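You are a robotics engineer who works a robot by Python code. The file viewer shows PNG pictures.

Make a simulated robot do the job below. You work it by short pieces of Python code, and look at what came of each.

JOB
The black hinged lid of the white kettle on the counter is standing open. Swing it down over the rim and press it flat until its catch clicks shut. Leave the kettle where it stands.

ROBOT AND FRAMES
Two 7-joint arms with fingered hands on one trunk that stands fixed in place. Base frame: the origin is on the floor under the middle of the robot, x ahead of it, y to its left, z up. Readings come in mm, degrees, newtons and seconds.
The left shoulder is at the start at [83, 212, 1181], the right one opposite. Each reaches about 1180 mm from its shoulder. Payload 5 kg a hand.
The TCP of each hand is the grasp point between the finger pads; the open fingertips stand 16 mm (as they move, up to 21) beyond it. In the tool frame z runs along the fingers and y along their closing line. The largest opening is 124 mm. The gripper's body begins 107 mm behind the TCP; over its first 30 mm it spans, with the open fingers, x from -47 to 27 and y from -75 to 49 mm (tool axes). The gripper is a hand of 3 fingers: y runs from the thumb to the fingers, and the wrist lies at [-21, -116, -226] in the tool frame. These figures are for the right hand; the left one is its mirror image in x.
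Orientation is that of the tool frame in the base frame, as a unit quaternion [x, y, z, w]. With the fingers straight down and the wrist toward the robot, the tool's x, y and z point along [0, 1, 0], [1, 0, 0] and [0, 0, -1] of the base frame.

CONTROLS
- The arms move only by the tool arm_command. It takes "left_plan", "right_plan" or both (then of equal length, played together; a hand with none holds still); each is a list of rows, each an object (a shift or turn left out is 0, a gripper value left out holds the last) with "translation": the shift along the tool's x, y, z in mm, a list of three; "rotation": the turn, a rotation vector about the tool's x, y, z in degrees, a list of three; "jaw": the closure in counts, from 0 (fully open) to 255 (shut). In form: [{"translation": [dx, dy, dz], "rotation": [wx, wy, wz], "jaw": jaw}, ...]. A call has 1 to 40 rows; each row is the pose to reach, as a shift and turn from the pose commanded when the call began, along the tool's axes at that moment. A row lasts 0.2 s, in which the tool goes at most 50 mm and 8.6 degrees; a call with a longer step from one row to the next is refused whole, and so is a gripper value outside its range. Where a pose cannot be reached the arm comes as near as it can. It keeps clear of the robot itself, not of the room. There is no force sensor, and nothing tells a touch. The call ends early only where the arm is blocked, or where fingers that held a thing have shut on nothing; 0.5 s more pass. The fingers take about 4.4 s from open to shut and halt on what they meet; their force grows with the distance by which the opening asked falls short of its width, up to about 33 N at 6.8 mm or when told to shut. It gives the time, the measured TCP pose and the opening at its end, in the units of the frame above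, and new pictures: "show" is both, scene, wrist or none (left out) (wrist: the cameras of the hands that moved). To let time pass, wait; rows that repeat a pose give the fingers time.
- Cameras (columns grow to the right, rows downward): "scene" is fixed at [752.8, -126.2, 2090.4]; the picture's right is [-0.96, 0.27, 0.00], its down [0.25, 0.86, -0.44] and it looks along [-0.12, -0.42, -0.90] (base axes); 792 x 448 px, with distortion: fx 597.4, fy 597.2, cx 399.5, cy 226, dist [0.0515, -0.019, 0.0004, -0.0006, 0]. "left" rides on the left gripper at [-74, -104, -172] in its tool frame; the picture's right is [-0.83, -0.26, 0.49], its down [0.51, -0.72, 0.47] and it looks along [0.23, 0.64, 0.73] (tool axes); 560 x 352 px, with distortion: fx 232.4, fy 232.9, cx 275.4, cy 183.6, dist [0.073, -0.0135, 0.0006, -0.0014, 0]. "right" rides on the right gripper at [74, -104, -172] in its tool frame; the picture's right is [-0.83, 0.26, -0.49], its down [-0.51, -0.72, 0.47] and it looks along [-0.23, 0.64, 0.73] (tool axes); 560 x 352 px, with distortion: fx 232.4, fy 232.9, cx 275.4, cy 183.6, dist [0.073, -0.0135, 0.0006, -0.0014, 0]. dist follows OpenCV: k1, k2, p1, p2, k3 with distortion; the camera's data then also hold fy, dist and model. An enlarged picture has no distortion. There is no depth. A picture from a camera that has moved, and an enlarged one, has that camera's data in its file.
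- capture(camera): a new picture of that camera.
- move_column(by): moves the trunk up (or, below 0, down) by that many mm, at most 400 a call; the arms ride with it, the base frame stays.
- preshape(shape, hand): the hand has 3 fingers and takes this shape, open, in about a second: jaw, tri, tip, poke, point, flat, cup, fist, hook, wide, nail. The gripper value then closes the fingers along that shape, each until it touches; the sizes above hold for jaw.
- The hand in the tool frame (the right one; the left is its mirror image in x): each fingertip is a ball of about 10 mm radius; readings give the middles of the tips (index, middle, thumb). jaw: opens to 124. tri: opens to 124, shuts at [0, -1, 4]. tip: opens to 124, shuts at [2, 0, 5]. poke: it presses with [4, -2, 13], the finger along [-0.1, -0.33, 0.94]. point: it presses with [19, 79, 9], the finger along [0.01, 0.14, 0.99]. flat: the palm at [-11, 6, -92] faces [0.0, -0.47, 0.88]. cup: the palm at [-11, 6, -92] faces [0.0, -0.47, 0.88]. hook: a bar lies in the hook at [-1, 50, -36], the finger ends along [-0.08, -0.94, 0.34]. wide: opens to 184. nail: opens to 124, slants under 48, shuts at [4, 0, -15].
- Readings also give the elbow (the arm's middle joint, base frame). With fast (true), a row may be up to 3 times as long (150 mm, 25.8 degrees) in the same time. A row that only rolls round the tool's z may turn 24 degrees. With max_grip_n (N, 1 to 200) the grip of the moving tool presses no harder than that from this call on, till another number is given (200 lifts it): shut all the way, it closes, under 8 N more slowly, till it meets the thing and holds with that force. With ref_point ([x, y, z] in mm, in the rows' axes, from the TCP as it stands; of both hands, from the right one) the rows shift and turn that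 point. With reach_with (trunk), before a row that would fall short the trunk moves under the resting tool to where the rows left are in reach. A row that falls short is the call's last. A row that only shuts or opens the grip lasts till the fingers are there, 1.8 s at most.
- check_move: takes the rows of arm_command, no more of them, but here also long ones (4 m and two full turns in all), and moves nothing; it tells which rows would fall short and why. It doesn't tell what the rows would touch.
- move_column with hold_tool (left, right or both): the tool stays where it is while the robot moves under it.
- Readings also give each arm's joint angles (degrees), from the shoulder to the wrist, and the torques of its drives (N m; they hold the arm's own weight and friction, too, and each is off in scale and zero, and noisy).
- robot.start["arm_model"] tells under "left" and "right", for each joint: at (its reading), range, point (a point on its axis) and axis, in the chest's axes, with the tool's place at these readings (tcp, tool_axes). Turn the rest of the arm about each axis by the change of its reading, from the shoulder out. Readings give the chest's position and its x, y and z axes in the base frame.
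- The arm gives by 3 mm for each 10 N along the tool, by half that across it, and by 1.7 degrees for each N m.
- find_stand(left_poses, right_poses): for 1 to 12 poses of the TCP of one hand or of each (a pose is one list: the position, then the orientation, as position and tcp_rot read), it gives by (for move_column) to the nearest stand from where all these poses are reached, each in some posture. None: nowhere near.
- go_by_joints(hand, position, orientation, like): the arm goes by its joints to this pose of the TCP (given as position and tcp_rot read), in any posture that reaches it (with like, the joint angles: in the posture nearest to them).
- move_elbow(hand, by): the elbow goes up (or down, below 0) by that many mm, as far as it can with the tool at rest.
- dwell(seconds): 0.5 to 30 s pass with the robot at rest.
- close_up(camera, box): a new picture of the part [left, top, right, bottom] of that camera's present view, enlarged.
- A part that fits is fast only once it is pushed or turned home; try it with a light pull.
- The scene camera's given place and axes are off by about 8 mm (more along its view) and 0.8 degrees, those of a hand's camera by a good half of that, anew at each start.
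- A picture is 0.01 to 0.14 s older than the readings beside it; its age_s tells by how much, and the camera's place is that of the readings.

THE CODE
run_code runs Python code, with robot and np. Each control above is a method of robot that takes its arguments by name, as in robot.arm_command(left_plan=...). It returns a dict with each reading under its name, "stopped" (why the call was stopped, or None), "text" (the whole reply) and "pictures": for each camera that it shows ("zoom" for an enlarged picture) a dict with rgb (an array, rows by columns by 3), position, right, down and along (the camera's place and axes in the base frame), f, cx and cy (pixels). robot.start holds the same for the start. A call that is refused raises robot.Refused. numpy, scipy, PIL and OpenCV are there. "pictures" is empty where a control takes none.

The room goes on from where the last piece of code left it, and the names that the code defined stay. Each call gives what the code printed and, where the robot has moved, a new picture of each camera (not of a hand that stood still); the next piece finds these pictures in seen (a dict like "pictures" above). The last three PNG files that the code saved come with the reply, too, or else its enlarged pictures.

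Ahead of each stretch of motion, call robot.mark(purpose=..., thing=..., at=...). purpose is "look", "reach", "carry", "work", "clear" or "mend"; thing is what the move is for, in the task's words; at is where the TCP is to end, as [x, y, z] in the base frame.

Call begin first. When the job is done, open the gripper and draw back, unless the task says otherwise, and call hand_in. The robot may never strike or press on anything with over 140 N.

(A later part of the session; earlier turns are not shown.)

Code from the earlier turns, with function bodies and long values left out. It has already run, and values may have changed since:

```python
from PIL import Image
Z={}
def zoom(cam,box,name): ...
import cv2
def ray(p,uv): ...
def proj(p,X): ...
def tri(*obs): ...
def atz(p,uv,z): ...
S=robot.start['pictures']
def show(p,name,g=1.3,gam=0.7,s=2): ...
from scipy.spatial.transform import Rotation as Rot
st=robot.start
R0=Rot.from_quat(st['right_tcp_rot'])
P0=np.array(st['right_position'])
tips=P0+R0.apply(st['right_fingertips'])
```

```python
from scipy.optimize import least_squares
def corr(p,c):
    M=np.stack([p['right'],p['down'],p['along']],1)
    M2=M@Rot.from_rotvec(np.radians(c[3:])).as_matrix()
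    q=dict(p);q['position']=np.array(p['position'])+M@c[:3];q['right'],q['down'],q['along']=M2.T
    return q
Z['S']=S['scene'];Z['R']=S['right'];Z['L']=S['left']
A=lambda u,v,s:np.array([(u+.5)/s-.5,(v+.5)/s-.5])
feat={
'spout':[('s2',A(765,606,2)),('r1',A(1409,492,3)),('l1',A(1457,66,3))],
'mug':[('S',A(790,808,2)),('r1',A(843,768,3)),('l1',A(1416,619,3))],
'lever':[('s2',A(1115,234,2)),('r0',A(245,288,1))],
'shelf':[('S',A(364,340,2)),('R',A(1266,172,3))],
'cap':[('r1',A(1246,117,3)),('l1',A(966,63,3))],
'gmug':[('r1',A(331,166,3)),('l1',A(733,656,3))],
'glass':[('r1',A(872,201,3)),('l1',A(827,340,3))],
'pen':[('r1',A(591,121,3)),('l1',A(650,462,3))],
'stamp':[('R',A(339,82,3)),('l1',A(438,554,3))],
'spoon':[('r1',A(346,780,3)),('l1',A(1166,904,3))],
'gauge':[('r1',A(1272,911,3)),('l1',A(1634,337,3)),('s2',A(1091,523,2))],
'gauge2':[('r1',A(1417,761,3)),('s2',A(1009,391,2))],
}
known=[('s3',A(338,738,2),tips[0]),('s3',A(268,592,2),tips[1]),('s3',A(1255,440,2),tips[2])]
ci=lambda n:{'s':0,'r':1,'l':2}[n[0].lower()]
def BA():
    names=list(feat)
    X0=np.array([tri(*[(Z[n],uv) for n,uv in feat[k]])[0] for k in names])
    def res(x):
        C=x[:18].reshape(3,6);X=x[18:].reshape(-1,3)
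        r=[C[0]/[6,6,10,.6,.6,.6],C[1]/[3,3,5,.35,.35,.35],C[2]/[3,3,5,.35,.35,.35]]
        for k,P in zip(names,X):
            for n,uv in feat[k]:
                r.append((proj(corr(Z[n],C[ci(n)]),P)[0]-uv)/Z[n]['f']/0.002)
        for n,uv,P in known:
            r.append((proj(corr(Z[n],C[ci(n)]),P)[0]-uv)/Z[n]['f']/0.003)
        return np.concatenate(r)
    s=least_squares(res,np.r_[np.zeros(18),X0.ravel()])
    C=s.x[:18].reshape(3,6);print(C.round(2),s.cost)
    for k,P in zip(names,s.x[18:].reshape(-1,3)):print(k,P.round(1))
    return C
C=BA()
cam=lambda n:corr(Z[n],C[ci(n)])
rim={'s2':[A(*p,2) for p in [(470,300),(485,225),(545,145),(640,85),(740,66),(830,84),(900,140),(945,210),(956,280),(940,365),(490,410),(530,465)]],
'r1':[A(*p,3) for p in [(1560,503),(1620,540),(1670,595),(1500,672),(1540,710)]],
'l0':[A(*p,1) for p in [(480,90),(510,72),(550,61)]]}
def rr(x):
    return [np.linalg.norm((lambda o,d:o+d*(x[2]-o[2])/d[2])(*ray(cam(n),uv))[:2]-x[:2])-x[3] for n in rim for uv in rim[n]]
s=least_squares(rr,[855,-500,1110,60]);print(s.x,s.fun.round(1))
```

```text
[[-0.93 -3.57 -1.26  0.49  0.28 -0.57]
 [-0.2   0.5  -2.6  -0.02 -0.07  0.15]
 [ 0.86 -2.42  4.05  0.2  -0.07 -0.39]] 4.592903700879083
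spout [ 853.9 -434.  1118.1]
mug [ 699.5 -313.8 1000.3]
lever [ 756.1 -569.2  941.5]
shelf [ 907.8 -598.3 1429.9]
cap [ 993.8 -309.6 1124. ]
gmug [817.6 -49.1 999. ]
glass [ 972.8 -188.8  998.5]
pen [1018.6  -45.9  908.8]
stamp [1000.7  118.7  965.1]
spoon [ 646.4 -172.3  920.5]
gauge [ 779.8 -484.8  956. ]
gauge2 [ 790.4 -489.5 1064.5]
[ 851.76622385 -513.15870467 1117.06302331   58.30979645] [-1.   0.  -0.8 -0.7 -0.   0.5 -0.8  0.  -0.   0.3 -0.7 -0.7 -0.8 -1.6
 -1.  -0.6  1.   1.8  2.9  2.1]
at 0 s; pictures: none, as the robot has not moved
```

```python
c1=cam('s1')
for nm,uv in dict(c1=(335,385),c2=(1040,217),w1=(220,520),w2=(1258,310),knob=(690,205),knobtop=(690,150),stem=(705,290),handle=(810,190),h2=(1000,570)).items():
    o,d=ray(c1,A(*uv,2))
    print(nm,[ (o+d*(y-o[1])/d[1]).round(0).tolist() for y in (-560,-575,-590,-605,-620,-650)])
# model fit
Cc=np.array([851.8,-513.2,1117.])
def lidpt(x,a,b,c):
    yaw,th,hb,hz=x[:4]
    f=np.array([np.cos(np.radians(yaw)),np.sin(np.radians(yaw)),0]);up=np.array([0,0,1.]);sd=np.cross(f,up)
    H=Cc-f*hb+up*hz
    t=np.radians(th);f2=f*np.cos(t)+up*np.sin(t);u2=-f*np.sin(t)+up*np.cos(t)
    return H+f2*(a+hb)+sd*b+u2*(c-hz),f2,sd,u2
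def onlid(x,uv,c):
    O,f2,sd,u2=lidpt(x,0,0,c);o,d=ray(c1,A(*uv,2));P=o+d*((O-o)@u2)/(d@u2)-O
    return np.array([P@f2,P@sd])
plug=[(293,580),(310,610),(380,640),(500,651),(640,641),(780,616),(930,577),(1050,528),(1150,470),(1205,420),(1212,380),(1170,340),(1100,320),(330,510)]
plugch=[(1040,317),(800,372),(520,443)]
outer=[(228,540),(250,578),(290,600),(1225,398),(1250,360),(1255,325)]
outch=[(1045,250),(700,335),(345,422)]
def fr(x):
    r=[np.linalg.norm(onlid(x,p,x[4]))-x[5] for p in plug]+[onlid(x,p,x[4])[0]-x[6] for p in plugch]
    r+=[np.linalg.norm(onlid(x,p,0.5))-x[7] for p in outer]+[onlid(x,p,.5)[0]-x[8] for p in outch]
    r+=[(x[3]-4)/3,(x[2]-64)/5]
    return r
s=least_squares(fr,[89,95,64,4,-6,54,35,61,40]);print(s.x.round(1),np.round(s.fun,1));LX=s.x
```

```text
c1 [[888.0, -560.0, 1231.0], [892.0, -575.0, 1201.0], [897.0, -590.0, 1171.0], [902.0, -605.0, 1141.0], [906.0, -620.0, 1111.0], [916.0, -650.0, 1051.0]]
c2 [[810.0, -560.0, 1230.0], [812.0, -575.0, 1200.0], [814.0, -590.0, 1170.0], [816.0, -605.0, 1140.0], [818.0, -620.0, 1110.0], [822.0, -650.0, 1050.0]]
w1 [[907.0, -560.0, 1205.0], [912.0, -575.0, 1174.0], [917.0, -590.0, 1143.0], [923.0, -605.0, 1112.0], [928.0, -620.0, 1081.0], [939.0, -650.0, 1019.0]]
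w2 [[791.0, -560.0, 1194.0], [792.0, -575.0, 1163.0], [793.0, -590.0, 1132.0], [795.0, -605.0, 1100.0], [796.0, -620.0, 1069.0], [799.0, -650.0, 1006.0]]
knob [[844.0, -560.0, 1253.0], [848.0, -575.0, 1224.0], [851.0, -590.0, 1194.0], [854.0, -605.0, 1165.0], [857.0, -620.0, 1136.0], [864.0, -650.0, 1077.0]]
knobtop [[842.0, -560.0, 1265.0], [845.0, -575.0, 1236.0], [848.0, -590.0, 1208.0], [851.0, -605.0, 1179.0], [854.0, -620.0, 1150.0], [861.0, -650.0, 1092.0]]
stem [[847.0, -560.0, 1232.0], [850.0, -575.0, 1202.0], [853.0, -590.0, 1172.0], [857.0, -605.0, 1142.0], [860.0, -620.0, 1112.0], [866.0, -650.0, 1052.0]]
handle [[832.0, -560.0, 1250.0], [835.0, -575.0, 1220.0], [838.0, -590.0, 1191.0], [840.0, -605.0, 1162.0], [843.0, -620.0, 1132.0], [849.0, -650.0, 1074.0]]
h2 [[829.0, -560.0, 1141.0], [832.0, -575.0, 1108.0], [834.0, -590.0, 1075.0], [837.0, -605.0, 1042.0], [840.0, -620.0, 1009.0], [845.0, -650.0, 943.0]]
[90.  82.4 60.5 -1.3 -4.7 52.8 36.4 58.9 42.3] [-0.6 -0.1  0.3  0.6  0.2 -0.3  0.2 -0.7 -0.6  0.5  0.5  0.4  0.5 -1.
 -0.5  0.7 -0.3 -0.5 -0.5 -0.5  0.4  0.4  0.7  0.4 -0.  -0.4 -1.8 -0.7]
at 0 s; pictures: none, as the robot has not moved
```

```python
cS=cam('S');cR=cam('R');cL=cam('L')
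print('floor/wall',atz(cS,(460,306),0),atz(cS,(738,234),0), atz(cR,(610/3,1050/3),0))
print('counter',atz(cS,(426,216),908),atz(cS,(203,268),908),atz(cS,(504,446),908))
for y in (-720,-740,-760,-780):
    o,d=ray(cS,(622,99));print((o+d*(y-o[1])/d[1]).round(0))
# room corner: vertical line seen by three cameras
for c,pts in ((cS,[(5,92),(62,188)]),(cR,[(1590/3,10/3),(1170/3,340/3)]),(cL,[(1640/3,15/3),(1605/3,130/3)])):
    for uv in pts:
        o,d=ray(c,uv);print([(o+d*(x-o[0])/d[0]).round(0).tolist() for x in (1110,1130,1150)])
zoom('scene',[560,0,792,200],'s4');show(Z['s4'],'a')
```

```text
floor/wall [ 329.4 -757.     0. ] [-796.  -755.2    0. ] [ 394.3 -776.3    0. ]
counter [ 520.9 -705.2  908. ] [1013.9 -710.3  908. ] [ 519.2 -203.9  908. ]
[ 138. -720. 1173.]
[ 117. -740. 1142.]
[  96. -760. 1111.]
[  76. -780. 1080.]
[[1110.0, -764.0, 1449.0], [1130.0, -800.0, 1413.0], [1150.0, -836.0, 1377.0]]
[[1110.0, -700.0, 1304.0], [1130.0, -732.0, 1260.0], [1150.0, -764.0, 1216.0]]
[[1110.0, -761.0, 1585.0], [1130.0, -771.0, 1586.0], [1150.0, -781.0, 1588.0]]
[[1110.0, -754.0, 1235.0], [1130.0, -764.0, 1228.0], [1150.0, -773.0, 1221.0]]
[[1110.0, -724.0, 1003.0], [1130.0, -747.0, 982.0], [1150.0, -770.0, 961.0]]
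[[1110.0, -728.0, 901.0], [1130.0, -751.0, 877.0], [1150.0, -775.0, 852.0]]
s4 (447, 792, 3) {'position': array([ 752.8, -126.2, 2090.4]), 'right': array([-0.9618,  0.2736,  0.    ]), 'down': array([ 0.2458,  0.8641, -0.4392]), 'along': array([-0.1202, -0.4224, -0.8984]), 'f': 1346.6, 'cx': -111.0, 'cy': 504.9, 'age_s': 0.104}
at 0 s; pictures: s4.png, a.png
```

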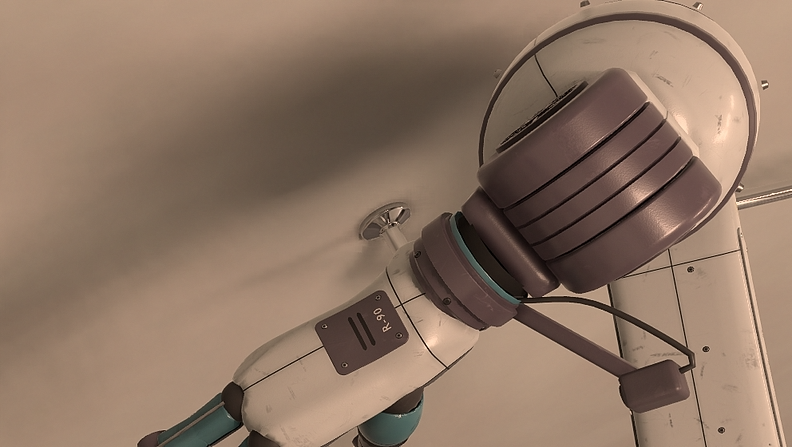

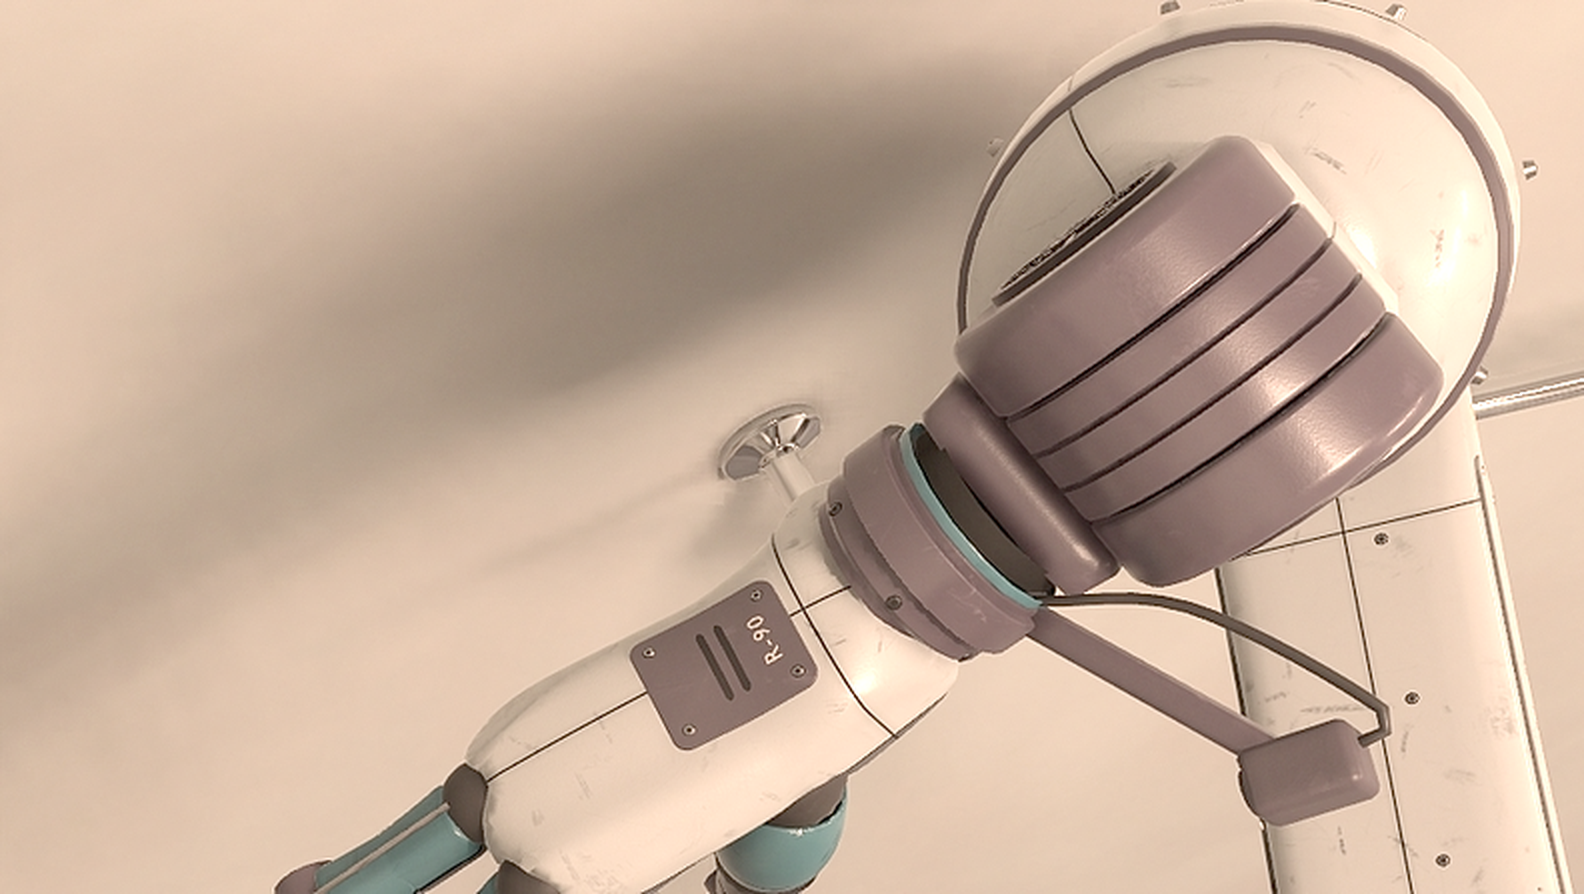

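```python
robot.mark(purpose="reach",thing="black hinged lid of the kettle",at=[832,-600,1212])
r=robot.preshape(shape='poke',hand='right');print(r['text'])
zoom('scene',[490,130,680,260],'s5');show(Z['s5'],'a')
```

```text
time: 1.6
left_position: [692.3, -43.7, 1371.7]
left_tcp_rot: [0.707, 0.707, 0.0, 0.001]
left_gripper_width: 123.6
left_shape: jaw
left_fingertips: [[-9.4, 71.5, 4.3], [16.1, 70.3, 5.2], [1.1, -72.3, 2.6]]
left_joint angles: [148.1, 22.2, -71.9, 92.7, -99.0, 104.5, -112.2]
left_joint torques: [33.61, 0.95, 16.65, -6.54, -0.73, -0.6, 0.0]
left_elbow: [485.1, 361.3, 1400.1]
right_position: [415.7, -433.8, 1354.0]
right_tcp_rot: [0.707, 0.707, 0.001, 0.0]
right_gripper_width: 0.1
right_shape: poke
right_fingertips: [[5.5, -3.0, 2.9], [-13.3, -2.6, -50.0], [21.4, 7.0, -42.6]]
right_joint angles: [72.9, 109.1, 8.5, 121.4, 113.1, -91.0, 32.2]
right_joint torques: [7.08, 23.47, 11.11, -9.92, -0.33, 0.99, 0.12]
right_elbow: [2.1, -661.5, 1326.5]
trunk travel left (down, up): [-375.0, 188.0]
chest position: [65.0, -1.0, 1190.7]
chest axes: [[0.8553, 0.0, -0.5181], [0.0, 1.0, 0.0], [0.5181, 0.0, 0.8553]]
s5 (447, 792, 3) {'position': array([ 752.8, -126.2, 2090.4]), 'right': array([-0.9618,  0.2736,  0.    ]), 'down': array([ 0.2458,  0.8641, -0.4392]), 'along': array([-0.1202, -0.4224, -0.8984]), 'f': 2056.7, 'cx': -237.9, 'cy': 330.0, 'age_s': 0.101}
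at 2 s; pictures: scene, right, s5.png, a.png
```

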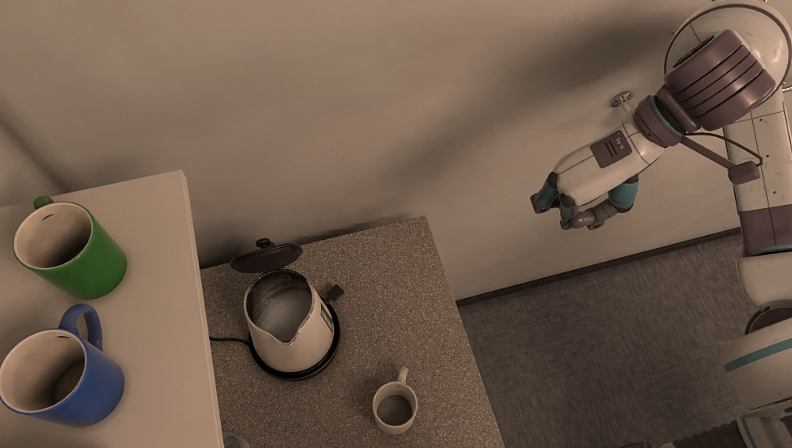

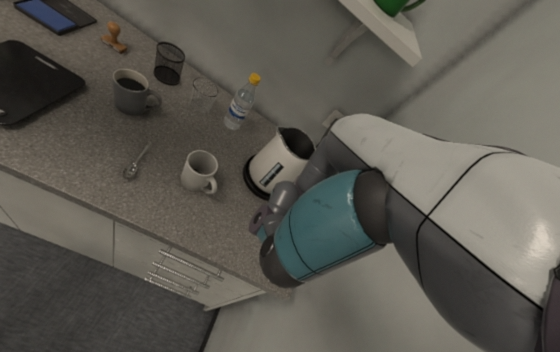

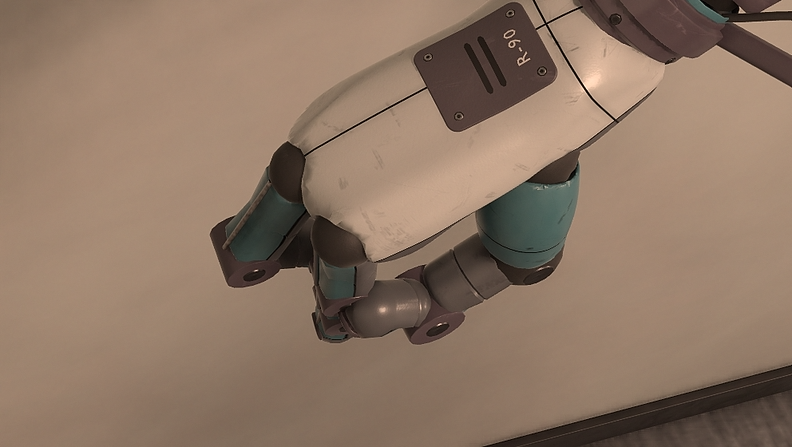

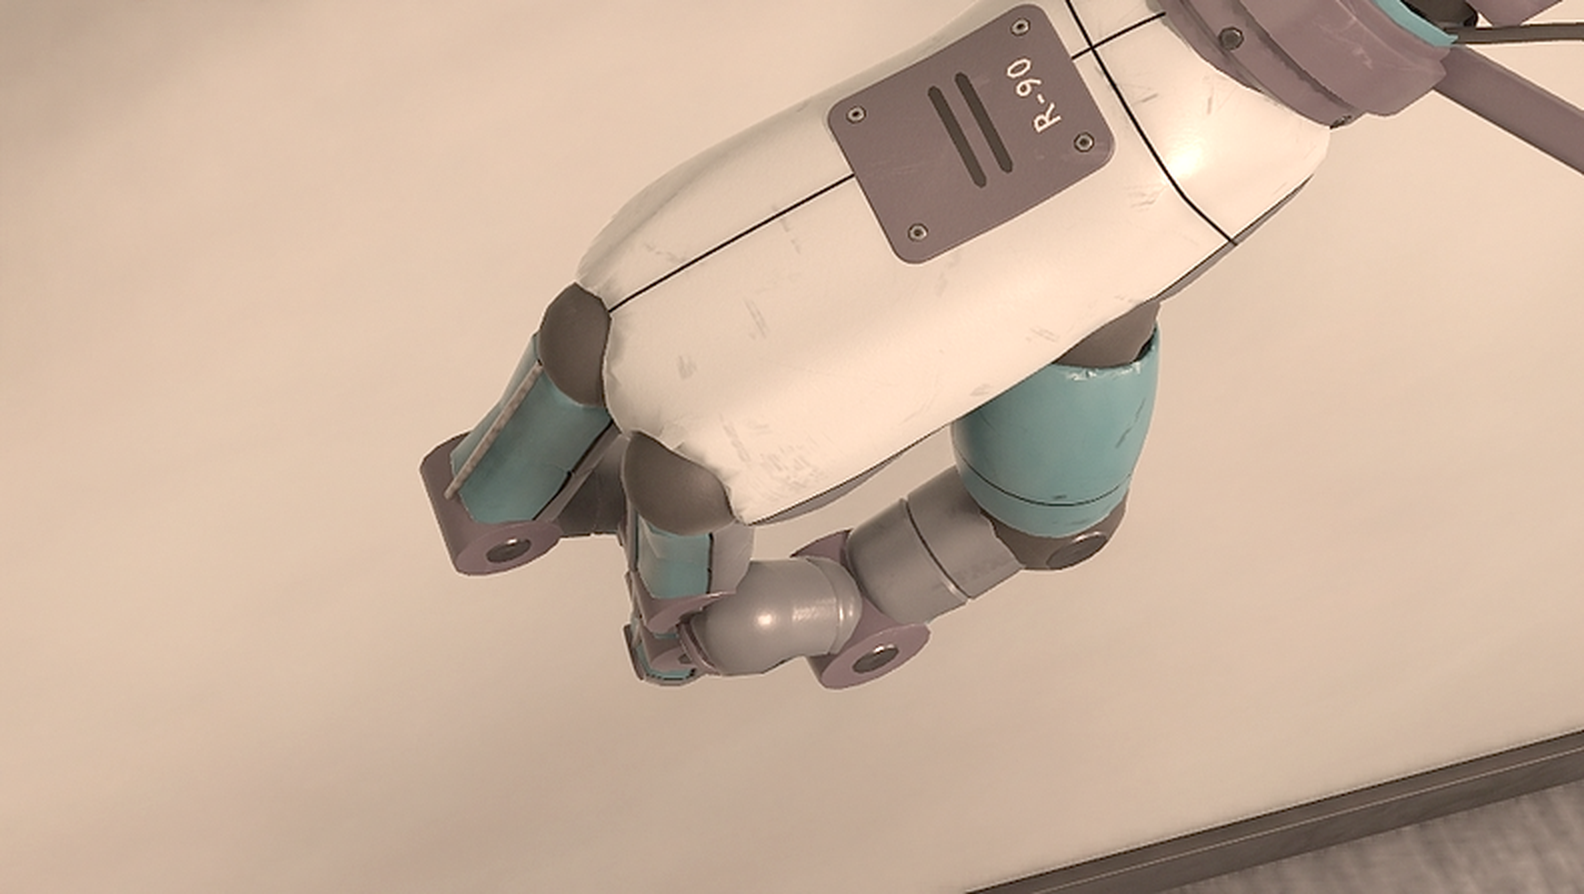

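```python
am=robot.start['arm_model']['right']
def fk(q,rd):
    Rc=np.array(rd['chest axes']).T;pc=np.array(rd['chest position'])
    M=np.eye(3);t=np.zeros(3);pts=[]
    for i in range(7):
        p=np.array(am['point'][i]);a=np.array(am['axis'][i]);a=a/np.linalg.norm(a)
        pts.append(pc+Rc@(M@p+t))
        Ri=Rot.from_rotvec(a*np.radians(q[i]-am['at'][i])).as_matrix()
        t=t+M@(p-Ri@p);M=M@Ri
    return pc+Rc@(M@np.array(am['tcp'])+t),Rot.from_matrix(Rc@M@np.array(am['tool_axes']).T),np.array(pts)
def sim(poses,rd):
    q=np.array(rd['right_joint angles'],float)
    for P,R in poses:
        for _ in range(10):
            e=lambda q:(lambda p,r,_:np.r_[P-p,(R*r.inv()).as_rotvec()*300])(*fk(q,rd))
            e0=e(q);J=np.stack([(e0-e(q+np.eye(7)[i]*.01))/.01 for i in range(7)],1)
            q=q+np.linalg.pinv(J)@e0
        pts=fk(q,rd)[2];print(P.round(0),q.round(0),'elbow',pts[3].round(0),'wrist',pts[5].round(0))
Rd=Rot.from_matrix(np.array([[0,1,0],[1,0,0],[0,0,-1.]]).T)
def ori(pitch,yaw=0,roll=0): return Rot.from_euler('x',roll,degrees=True)*Rot.from_euler('z',yaw,degrees=True)*Rot.from_euler('y',-pitch,degrees=True)*Rd
def rows(poses,P,R): return [dict(translation=R.inv().apply(p-P).round(2).tolist(),rotation=np.degrees((R.inv()*r).as_rotvec()).round(2).tolist()) for p,r in poses]
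ball=np.array([5.5,-3,2.9])
Pc=np.array(r['right_position']);Rc_=Rot.from_quat(r['right_tcp_rot']);rd=r
R1=ori(22,-8,5)
print('finger dir',R1.apply([-.1,-.33,.94]))
B1=np.array([828,-597,1256.]);P1=B1-R1.apply(ball)
def path(P,R,P1,R1,n,ctrl=None):
    out=[]
    for i in range(1,n+1):
        u=i/n;s=u*u*(3-2*u)
        c=(P+P1)/2 if ctrl is None else np.array(ctrl)
        out.append(((1-s)**2*P+2*s*(1-s)*c+s*s*P1,R*Rot.from_rotvec((R.inv()*R1).as_rotvec()*s)))
    return out
pl=path(Pc,Rc_,P1,R1,18,[690,-500,1320])
sim(pl,rd)
print(robot.check_move(right_plan=rows(pl,Pc,Rc_))['text'])
```

```text
finger dir [ 0.03179299 -0.01831466 -1.00057672]
[ 421. -435. 1353.] [ 72. 109.   9. 121. 113. -90.  32.] elbow [   2. -662. 1327.] wrist [ 304. -457. 1578.]
[ 434. -438. 1352.] [ 70. 109.   9. 120. 112. -89.  32.] elbow [   6. -662. 1330.] wrist [ 315. -460. 1575.]
[ 456. -444. 1349.] [ 67. 110.  10. 119. 110. -86.  31.] elbow [  13. -661. 1335.] wrist [ 333. -465. 1571.]
[ 483. -451. 1345.] [ 63. 110.  10. 118. 108. -83.  31.] elbow [  22. -660. 1342.] wrist [ 356. -472. 1564.]
[ 514. -460. 1340.] [ 59. 110.  11. 116. 106. -79.  30.] elbow [  33. -659. 1350.] wrist [ 382. -480. 1556.]
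[ 549. -471. 1335.] [ 54. 111.  12. 114. 104. -75.  30.] elbow [  45. -656. 1359.] wrist [ 411. -490. 1547.]
[ 585. -482. 1328.] [ 49. 112.  13. 111. 103. -70.  29.] elbow [  59. -654. 1368.] wrist [ 440. -502. 1536.]
[ 621. -495. 1321.] [ 43. 113.  15. 108. 101. -65.  29.] elbow [  75. -650. 1377.] wrist [ 470. -514. 1525.]
[ 656. -509. 1313.] [ 38. 114.  16. 105. 100. -61.  29.] elbow [  92. -647. 1384.] wrist [ 499. -526. 1512.]
[ 690. -523. 1305.] [ 33. 115.  17. 102.  99. -56.  28.] elbow [ 109. -643. 1390.] wrist [ 526. -540. 1499.]
[ 720. -538. 1297.] [ 29. 115.  18.  99.  99. -52.  28.] elbow [ 126. -640. 1394.] wrist [ 550. -553. 1486.]
[ 748. -552. 1289.] [ 24. 116.  19.  96.  99. -48.  28.] elbow [ 142. -637. 1396.] wrist [ 572. -566. 1473.]
[ 772. -565. 1281.] [ 21. 117.  20.  93.  99. -44.  27.] elbow [ 156. -635. 1397.] wrist [ 591. -578. 1460.]
[ 792. -578. 1274.] [ 17. 117.  21.  90.  99. -41.  27.] elbow [ 169. -632. 1396.] wrist [ 607. -589. 1449.]
[ 808. -588. 1268.] [ 15. 118.  22.  88.  99. -39.  26.] elbow [ 180. -631. 1395.] wrist [ 619. -598. 1439.]
[ 819. -596. 1263.] [ 13. 118.  22.  87.  99. -37.  26.] elbow [ 188. -629. 1393.] wrist [ 629. -606. 1431.]
[ 826. -601. 1260.] [ 12. 118.  23.  86.  99. -36.  26.] elbow [ 193. -629. 1392.] wrist [ 634. -610. 1427.]
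[ 829. -603. 1259.] [ 11. 118.  23.  85.  99. -35.  26.] elbow [ 194. -628. 1392.] wrist [ 636. -612. 1425.]
every row is in reach
right fingertips at the last pose, as now bent (base frame): [[829.0, -597.0, 1255.0], [807.0, -616.0, 1302.0], [823.0, -582.0, 1302.0]]
at 2 s; pictures: scene
```

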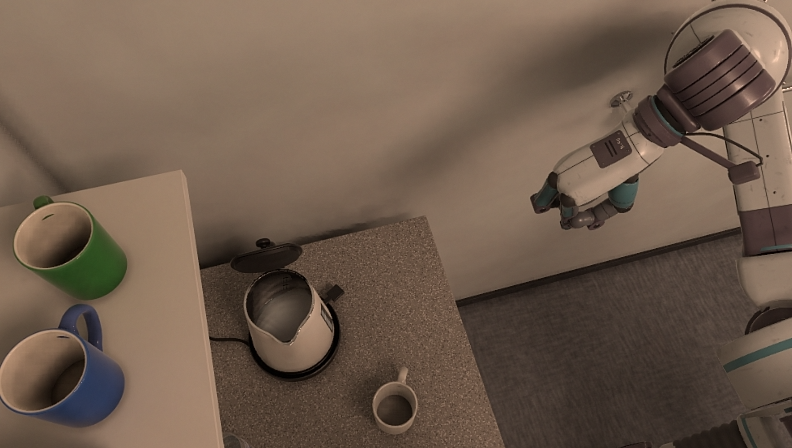

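```python
robot.mark(purpose="reach",thing="black hinged lid of the kettle",at=P1.round(0).tolist())
rd=robot.arm_command(right_plan=rows(pl,Pc,Rc_))
Pc,Rc_=pl[-1]
def rep(rd):
    print(rd['stopped'],[ (k,rd[k]) for k in rd if k.startswith('right_') or k.startswith('chest p')])
    print('ball',(np.array(rd['right_position'])+Rot.from_quat(rd['right_tcp_rot']).apply(rd['right_fingertips'][0])).round(1),'cmd',Pc.round(1))
rep(rd)
zoom('scene',[210,185,370,355],'s6');zoom('right',[150,180,320,320],'r6');show(Z['s6'],'a');show(Z['r6'],'b',s=3)
```

```text
None [('right_position', [831.0, -602.5, 1258.3]), ('right_tcp_rot', [0.746, 0.639, 0.153, 0.109]), ('right_gripper_width', 0.1), ('right_shape', 'poke'), ('right_fingertips', [[3.6, 1.3, 4.3], [-12.4, -3.9, -56.6], [8.9, -4.4, -49.9]]), ('right_joint angles', [10.4, 117.8, 23.7, 85.1, 99.3, -35.9, 25.2]), ('right_joint torques', [29.58, 32.65, 16.47, -8.28, -0.08, 1.44, 0.03]), ('right_elbow', [196.8, -627.9, 1388.4]), ('chest position', [65.1, -0.9, 1190.7])]
ball [ 834.3 -599.  1255.1] cmd [ 828.9 -603.  1259.3]
s6 (447, 792, 3) {'position': array([ 752.8, -126.2, 2090.4]), 'right': array([-0.9618,  0.2736,  0.    ]), 'down': array([ 0.2458,  0.8641, -0.4392]), 'along': array([-0.1202, -0.4224, -0.8984]), 'f': 1574.1, 'cx': 682.8, 'cy': 108.0, 'age_s': 0.058}
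r6 (350, 560, 3) {'position': array([ 682.9, -517.3, 1386.8]), 'right': array([-0.0554, -0.8761,  0.4788]), 'down': array([-0.5605, -0.3697, -0.7411]), 'along': array([ 0.8263, -0.3094, -0.4706]), 'f': 596.4, 'cx': 380.3, 'cy': 9.2, 'age_s': 0.05}
at 6 s; pictures: scene, right, r6.png, a.png, b.png
```

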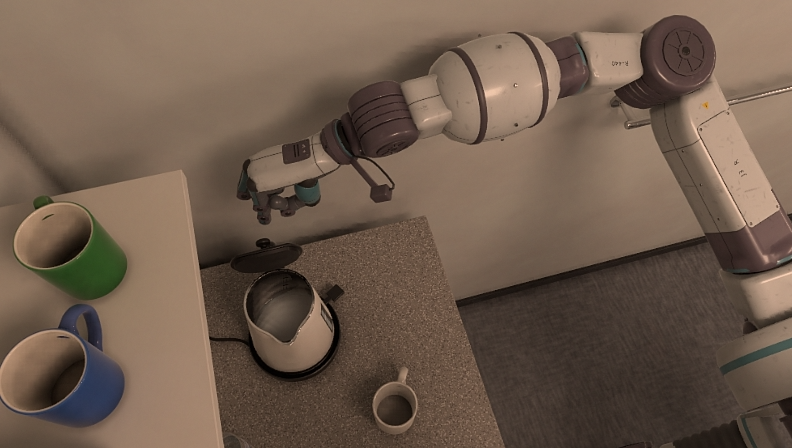

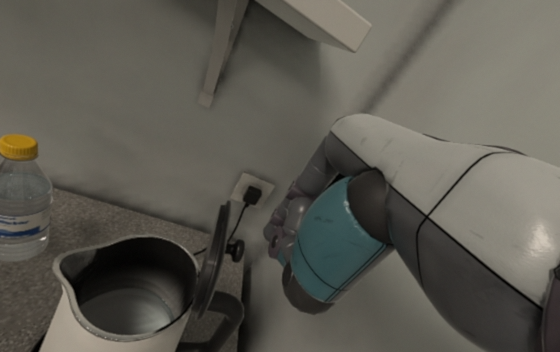

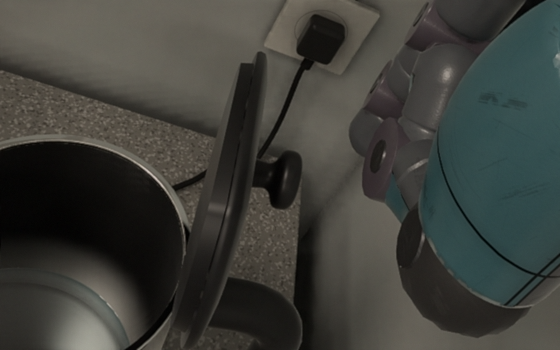

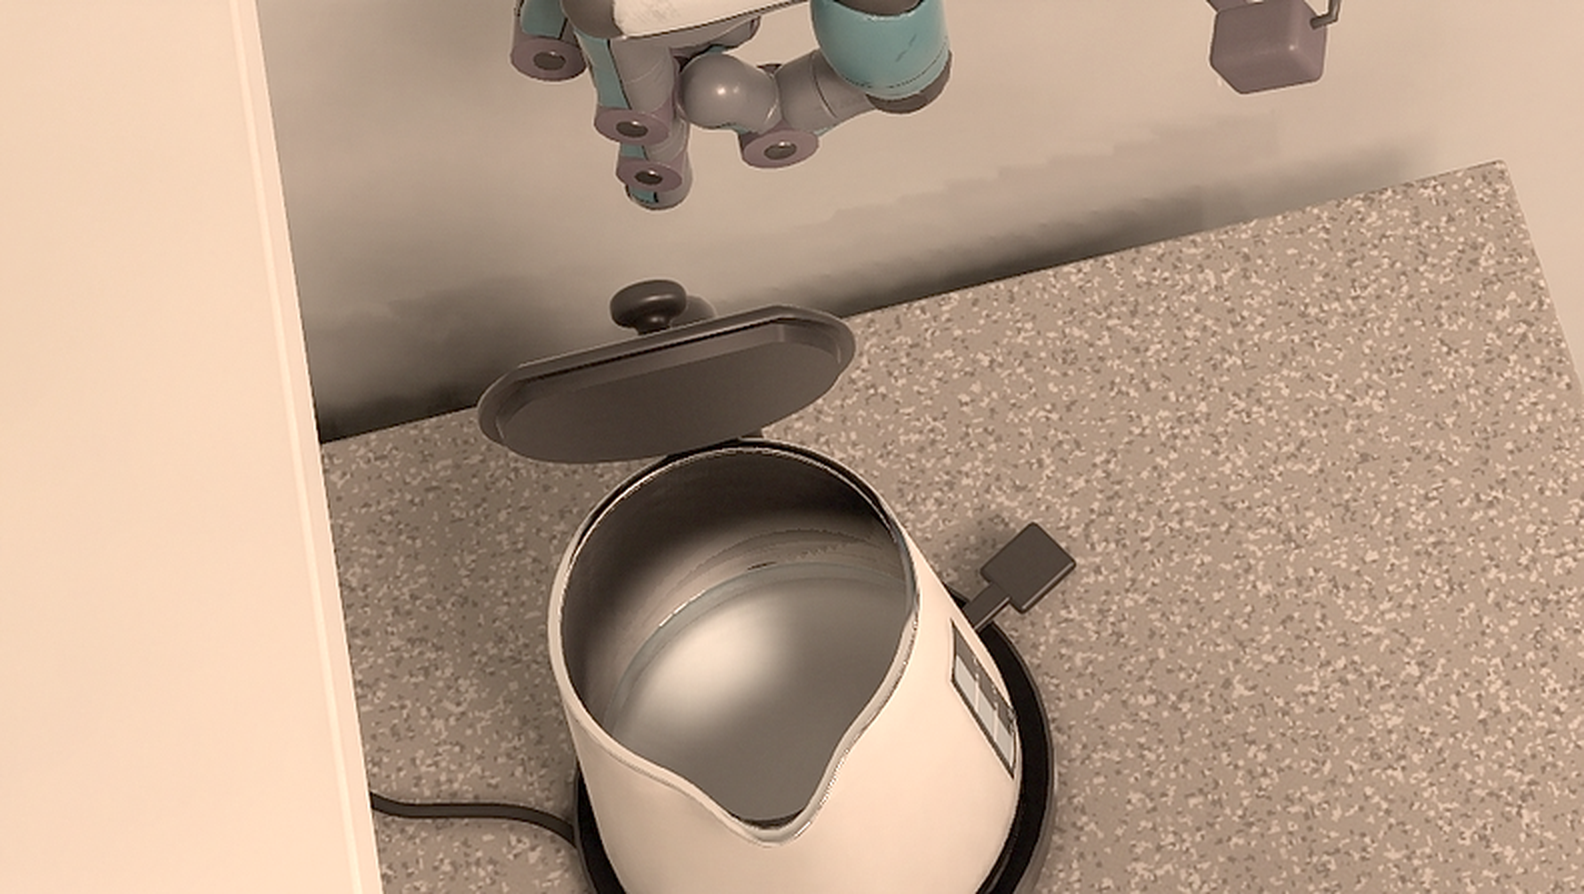

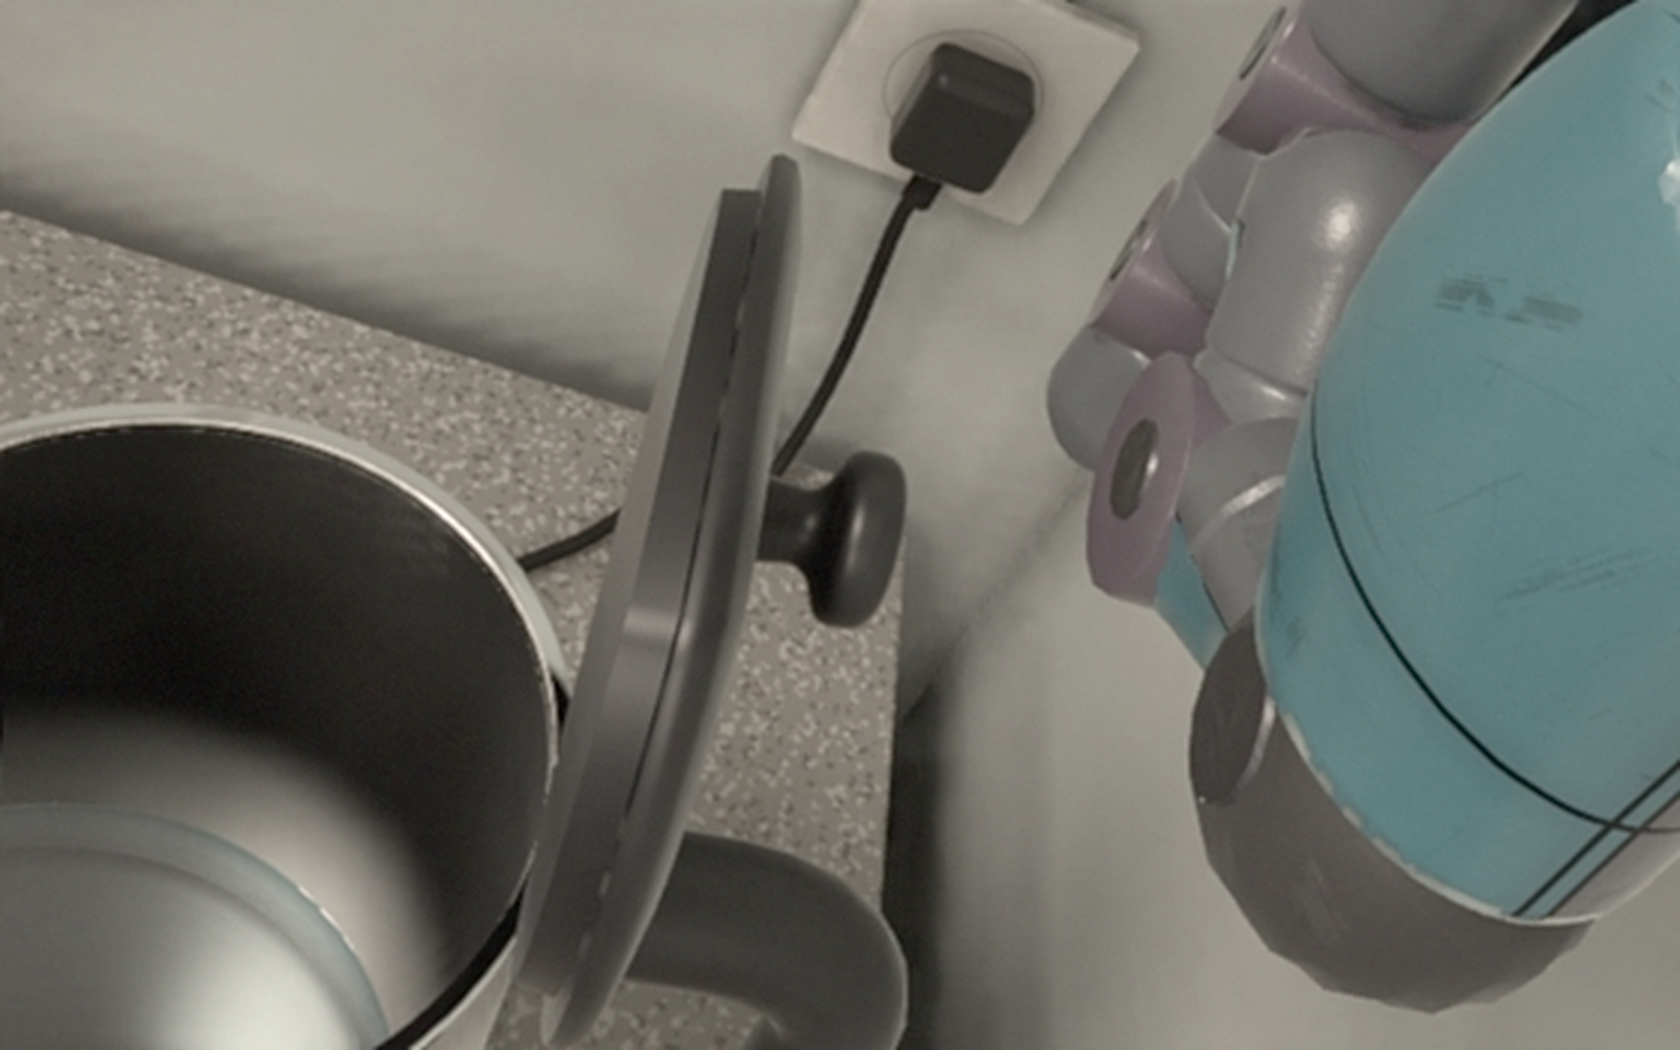

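```python
Z['R6']=seen['right']
feat['spout'].append(('R6',np.array([55.,264.])))
feat['shelf'].append(('R6',np.array([371.,25.])))
feat['cap'].append(('R6',np.array([18.,140.])))
feat['knob']=[('s1',A(690,212,2)),('r6',A(857,540,3))]
feat['plugc']=[('s1',A(1048,317,2)),('r6',A(624,622,3))]
feat['lidfar']=[('s1',A(335,395,2)),('r6',A(780,160,3))]
feat['lidnear']=[('s1',A(1050,232,2)),('r6',A(698,635,3))]
bl=np.array([834.3,-599,1255.1])
known.append(('s6',A(660,182,2),bl));known.append(('r6',A(1125,400,3),bl))
C=BA()
rim['r6']=[A(*p,3) for p in [(0,438),(100,415),(200,412),(300,428),(400,470),(480,535),(540,625)]]
rim['R6']=[np.array(p) for p in [(100.,331),(130,337),(160,331)]]
s=least_squares(rr,[855,-500,1110,60]);print(s.x,s.fun.round(1));Cc=s.x[:3]
c1=cam('s1');s=least_squares(fr,LX);print(s.x.round(1),np.round(s.fun,1));LX=s.x
print(proj(cam('s6'),bl)*2,proj(cam('r6'),bl)*3)
O,f2,sd,u2=lidpt(LX,0,0,0)
for k in ['knob','plugc','lidfar','lidnear']:
    P,e=tri(*[(cam(n),uv) for n,uv in feat[k]]);print(k,e,np.round([(P-O)@f2,(P-O)@sd,(P-O)@u2],1))
im=np.array(Image.open('b.png'))
for t in np.linspace(0,2*np.pi,120):
    for P,col in ((lidpt(LX,min(59*np.cos(t),42),59*np.sin(t),0.5)[0],(255,0,0)),(Cc+[58.5*np.cos(t),58.5*np.sin(t),0],(0,255,0))):
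        cv2.circle(im,tuple(int(v) for v in proj(cam('r6'),P)[0]*3+1),2,col,-1)
Image.fromarray(im).save('c.png')
```

```text
[[-3.78 -0.44  1.18  0.75  0.5  -0.67]
 [ 2.98 -1.05  3.26 -0.12 -0.28  0.28]
 [ 4.27 -2.1   4.01  0.43  0.04 -0.26]] 17.934542591465732
spout [ 848.7 -435.2 1120.1]
mug [ 697.4 -315.4 1005.1]
lever [ 753.  -567.7  947. ]
shelf [ 908.4 -599.5 1425.8]
cap [ 989.9 -312.7 1127.9]
gmug [ 815.8  -54.2 1002.9]
glass [ 968.7 -193.  1002.3]
pen [1014.5  -51.4  913.8]
stamp [997.4 111.5 969.4]
spoon [ 645.8 -175.6  926. ]
gauge [ 775.9 -484.4  962. ]
gauge2 [ 787.9 -489.6 1067.4]
knob [ 848.2 -585.5 1204. ]
plugc [ 810.8 -553.3 1223.9]
lidfar [ 886.1 -559.5 1230.3]
lidnear [ 808.1 -560.3 1228.6]
[ 850.56556199 -513.12804363 1118.8471824    57.98064553] [-2.2 -0.8 -1.1 -0.3  1.   1.9  0.7  1.4  1.2  1.2 -2.1 -1.9 -3.2 -4.3
 -3.3  0.5  2.3 -1.1  0.8  1.3  1.8  2.6  3.   3.4  3.1  2.2  1.4 -4.2
 -3.6 -1.8]
[89.9 82.4 58.9 -5.2 -4.7 52.9 35.9 58.9 42. ] [-0.9 -0.3  0.4  0.6  0.2 -0.4  0.1 -0.7 -0.4  0.8  0.9  0.8  0.7 -1.7
 -0.1  0.7 -0.7 -0.9 -0.7 -0.6  0.5  0.6  1.   0.9 -0.  -0.9 -3.1 -1. ]
[[653.64592021 178.04634092]] [[1127.0942928   400.36422314]]
knob [np.float64(0.3), np.float64(0.3)] [28.7 -2.3 19.9]
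plugc [np.float64(0.8), np.float64(0.8)] [ 52.6 -39.9  -9.6]
lidfar [np.float64(0.0), np.float64(0.0)] [58.5 35.5 -2.2]
lidnear [np.float64(0.4), np.float64(0.4)] [ 56.5 -42.5  -1.8]
at 6 s; pictures: c.png
```

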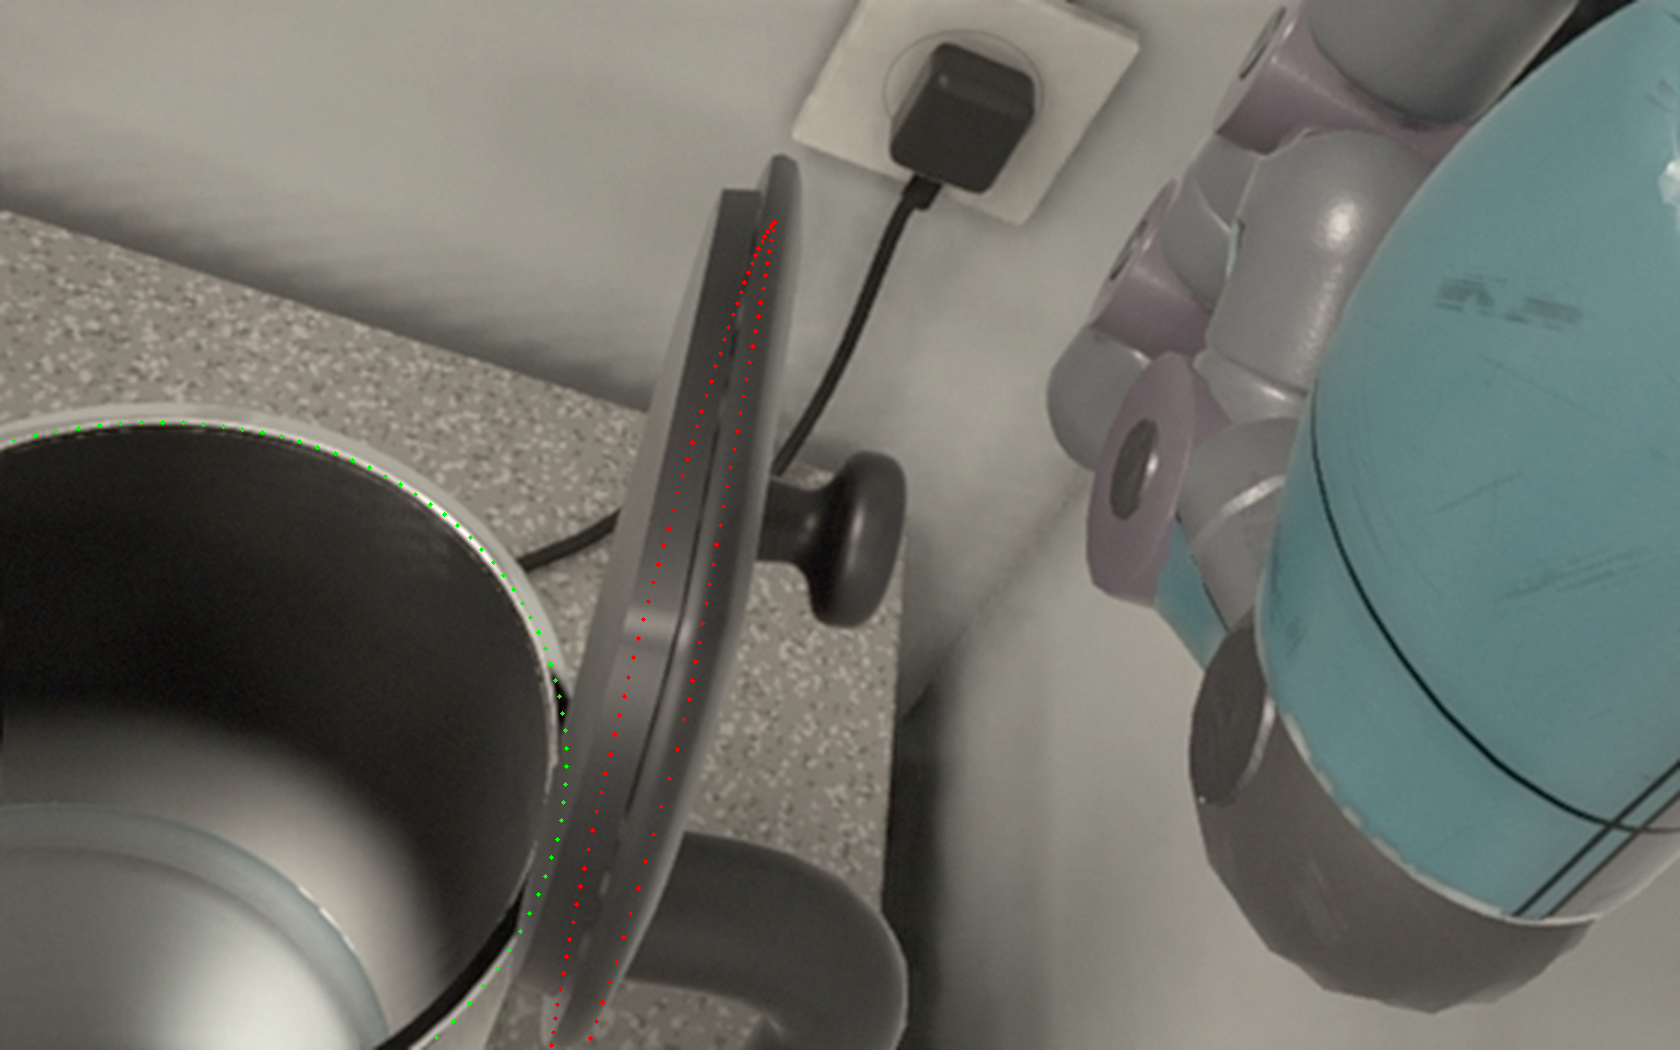

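```python
ball=np.array(rd['right_fingertips'][0])
off=bl-Pc   # ball (measured) minus commanded TCP
Hy,Hz,rad=-577,1122,91
arc=lambda a:np.array([821,Hy+rad*np.cos(np.radians(a)),Hz+rad*np.sin(np.radians(a))])
Bs=[np.array(b,float) for b in [(832,-599,1251),(828,-598,1242),(824,-596,1231),(822,-592,1221),(821,-585,1215)]]+[arc(a) for a in [90,85,80,74,68,62,56,50,44,38,32,27,22,18,15,12.5,11]]
pl=[(b-off,R1) for b in Bs]
print(Bs[-1]);ck=robot.check_move(right_plan=rows(pl,Pc,Rc_))['text'];print(ck)
assert 'every row is in reach' in ck
robot.mark(purpose="work",thing="black hinged lid of the kettle: swing it down over the rim",at=pl[-1][0].round(0).tolist())
rd=robot.arm_command(right_plan=rows(pl,Pc,Rc_));Pc,Rc_=pl[-1];rep(rd)
zoom('scene',[210,235,370,385],'s7');zoom('right',[190,180,340,320],'r7');show(Z['s7'],'a');show(Z['r7'],'b',s=3)
```

```text
[ 821.         -487.67192631 1139.36361858]
every row is in reach
right fingertips at the last pose, as now bent (base frame): [[819.0, -488.0, 1139.0], [790.0, -505.0, 1192.0], [795.0, -483.0, 1188.0]]
None [('right_position', [816.4, -491.2, 1140.8]), ('right_tcp_rot', [0.746, 0.638, 0.153, 0.11]), ('right_gripper_width', 0.1), ('right_shape', 'poke'), ('right_fingertips', [[3.6, 1.3, 4.3], [-12.4, -3.9, -56.6], [8.9, -4.4, -49.9]]), ('right_joint angles', [8.8, 119.1, 17.6, 103.4, 67.7, -30.2, 63.0]), ('right_joint torques', [29.27, 29.4, 16.5, -8.27, -0.44, 0.74, 0.1]), ('right_elbow', [208.5, -626.0, 1391.0]), ('chest position', [65.0, -1.1, 1190.4])]
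ball [ 819.7 -487.7 1137.6] cmd [ 815.6 -491.7 1143.6]
s7 (447, 792, 3) {'position': array([ 752.8, -126.2, 2090.4]), 'right': array([-0.9618,  0.2736,  0.    ]), 'down': array([ 0.2458,  0.8641, -0.4392]), 'along': array([-0.1202, -0.4224, -0.8984]), 'f': 1787.7, 'cx': 721.8, 'cy': -26.9, 'age_s': 0.081}
r7 (350, 560, 3) {'position': array([ 667.4, -406.6, 1270.9]), 'right': array([-0.0554, -0.876 ,  0.4791]), 'down': array([-0.559 , -0.3703, -0.7418]), 'along': array([ 0.8273, -0.3089, -0.4692]), 'f': 595.6, 'cx': 305.8, 'cy': 9.2, 'age_s': 0.039}
at 11 s; pictures: scene, right, r7.png, a.png, b.png
```

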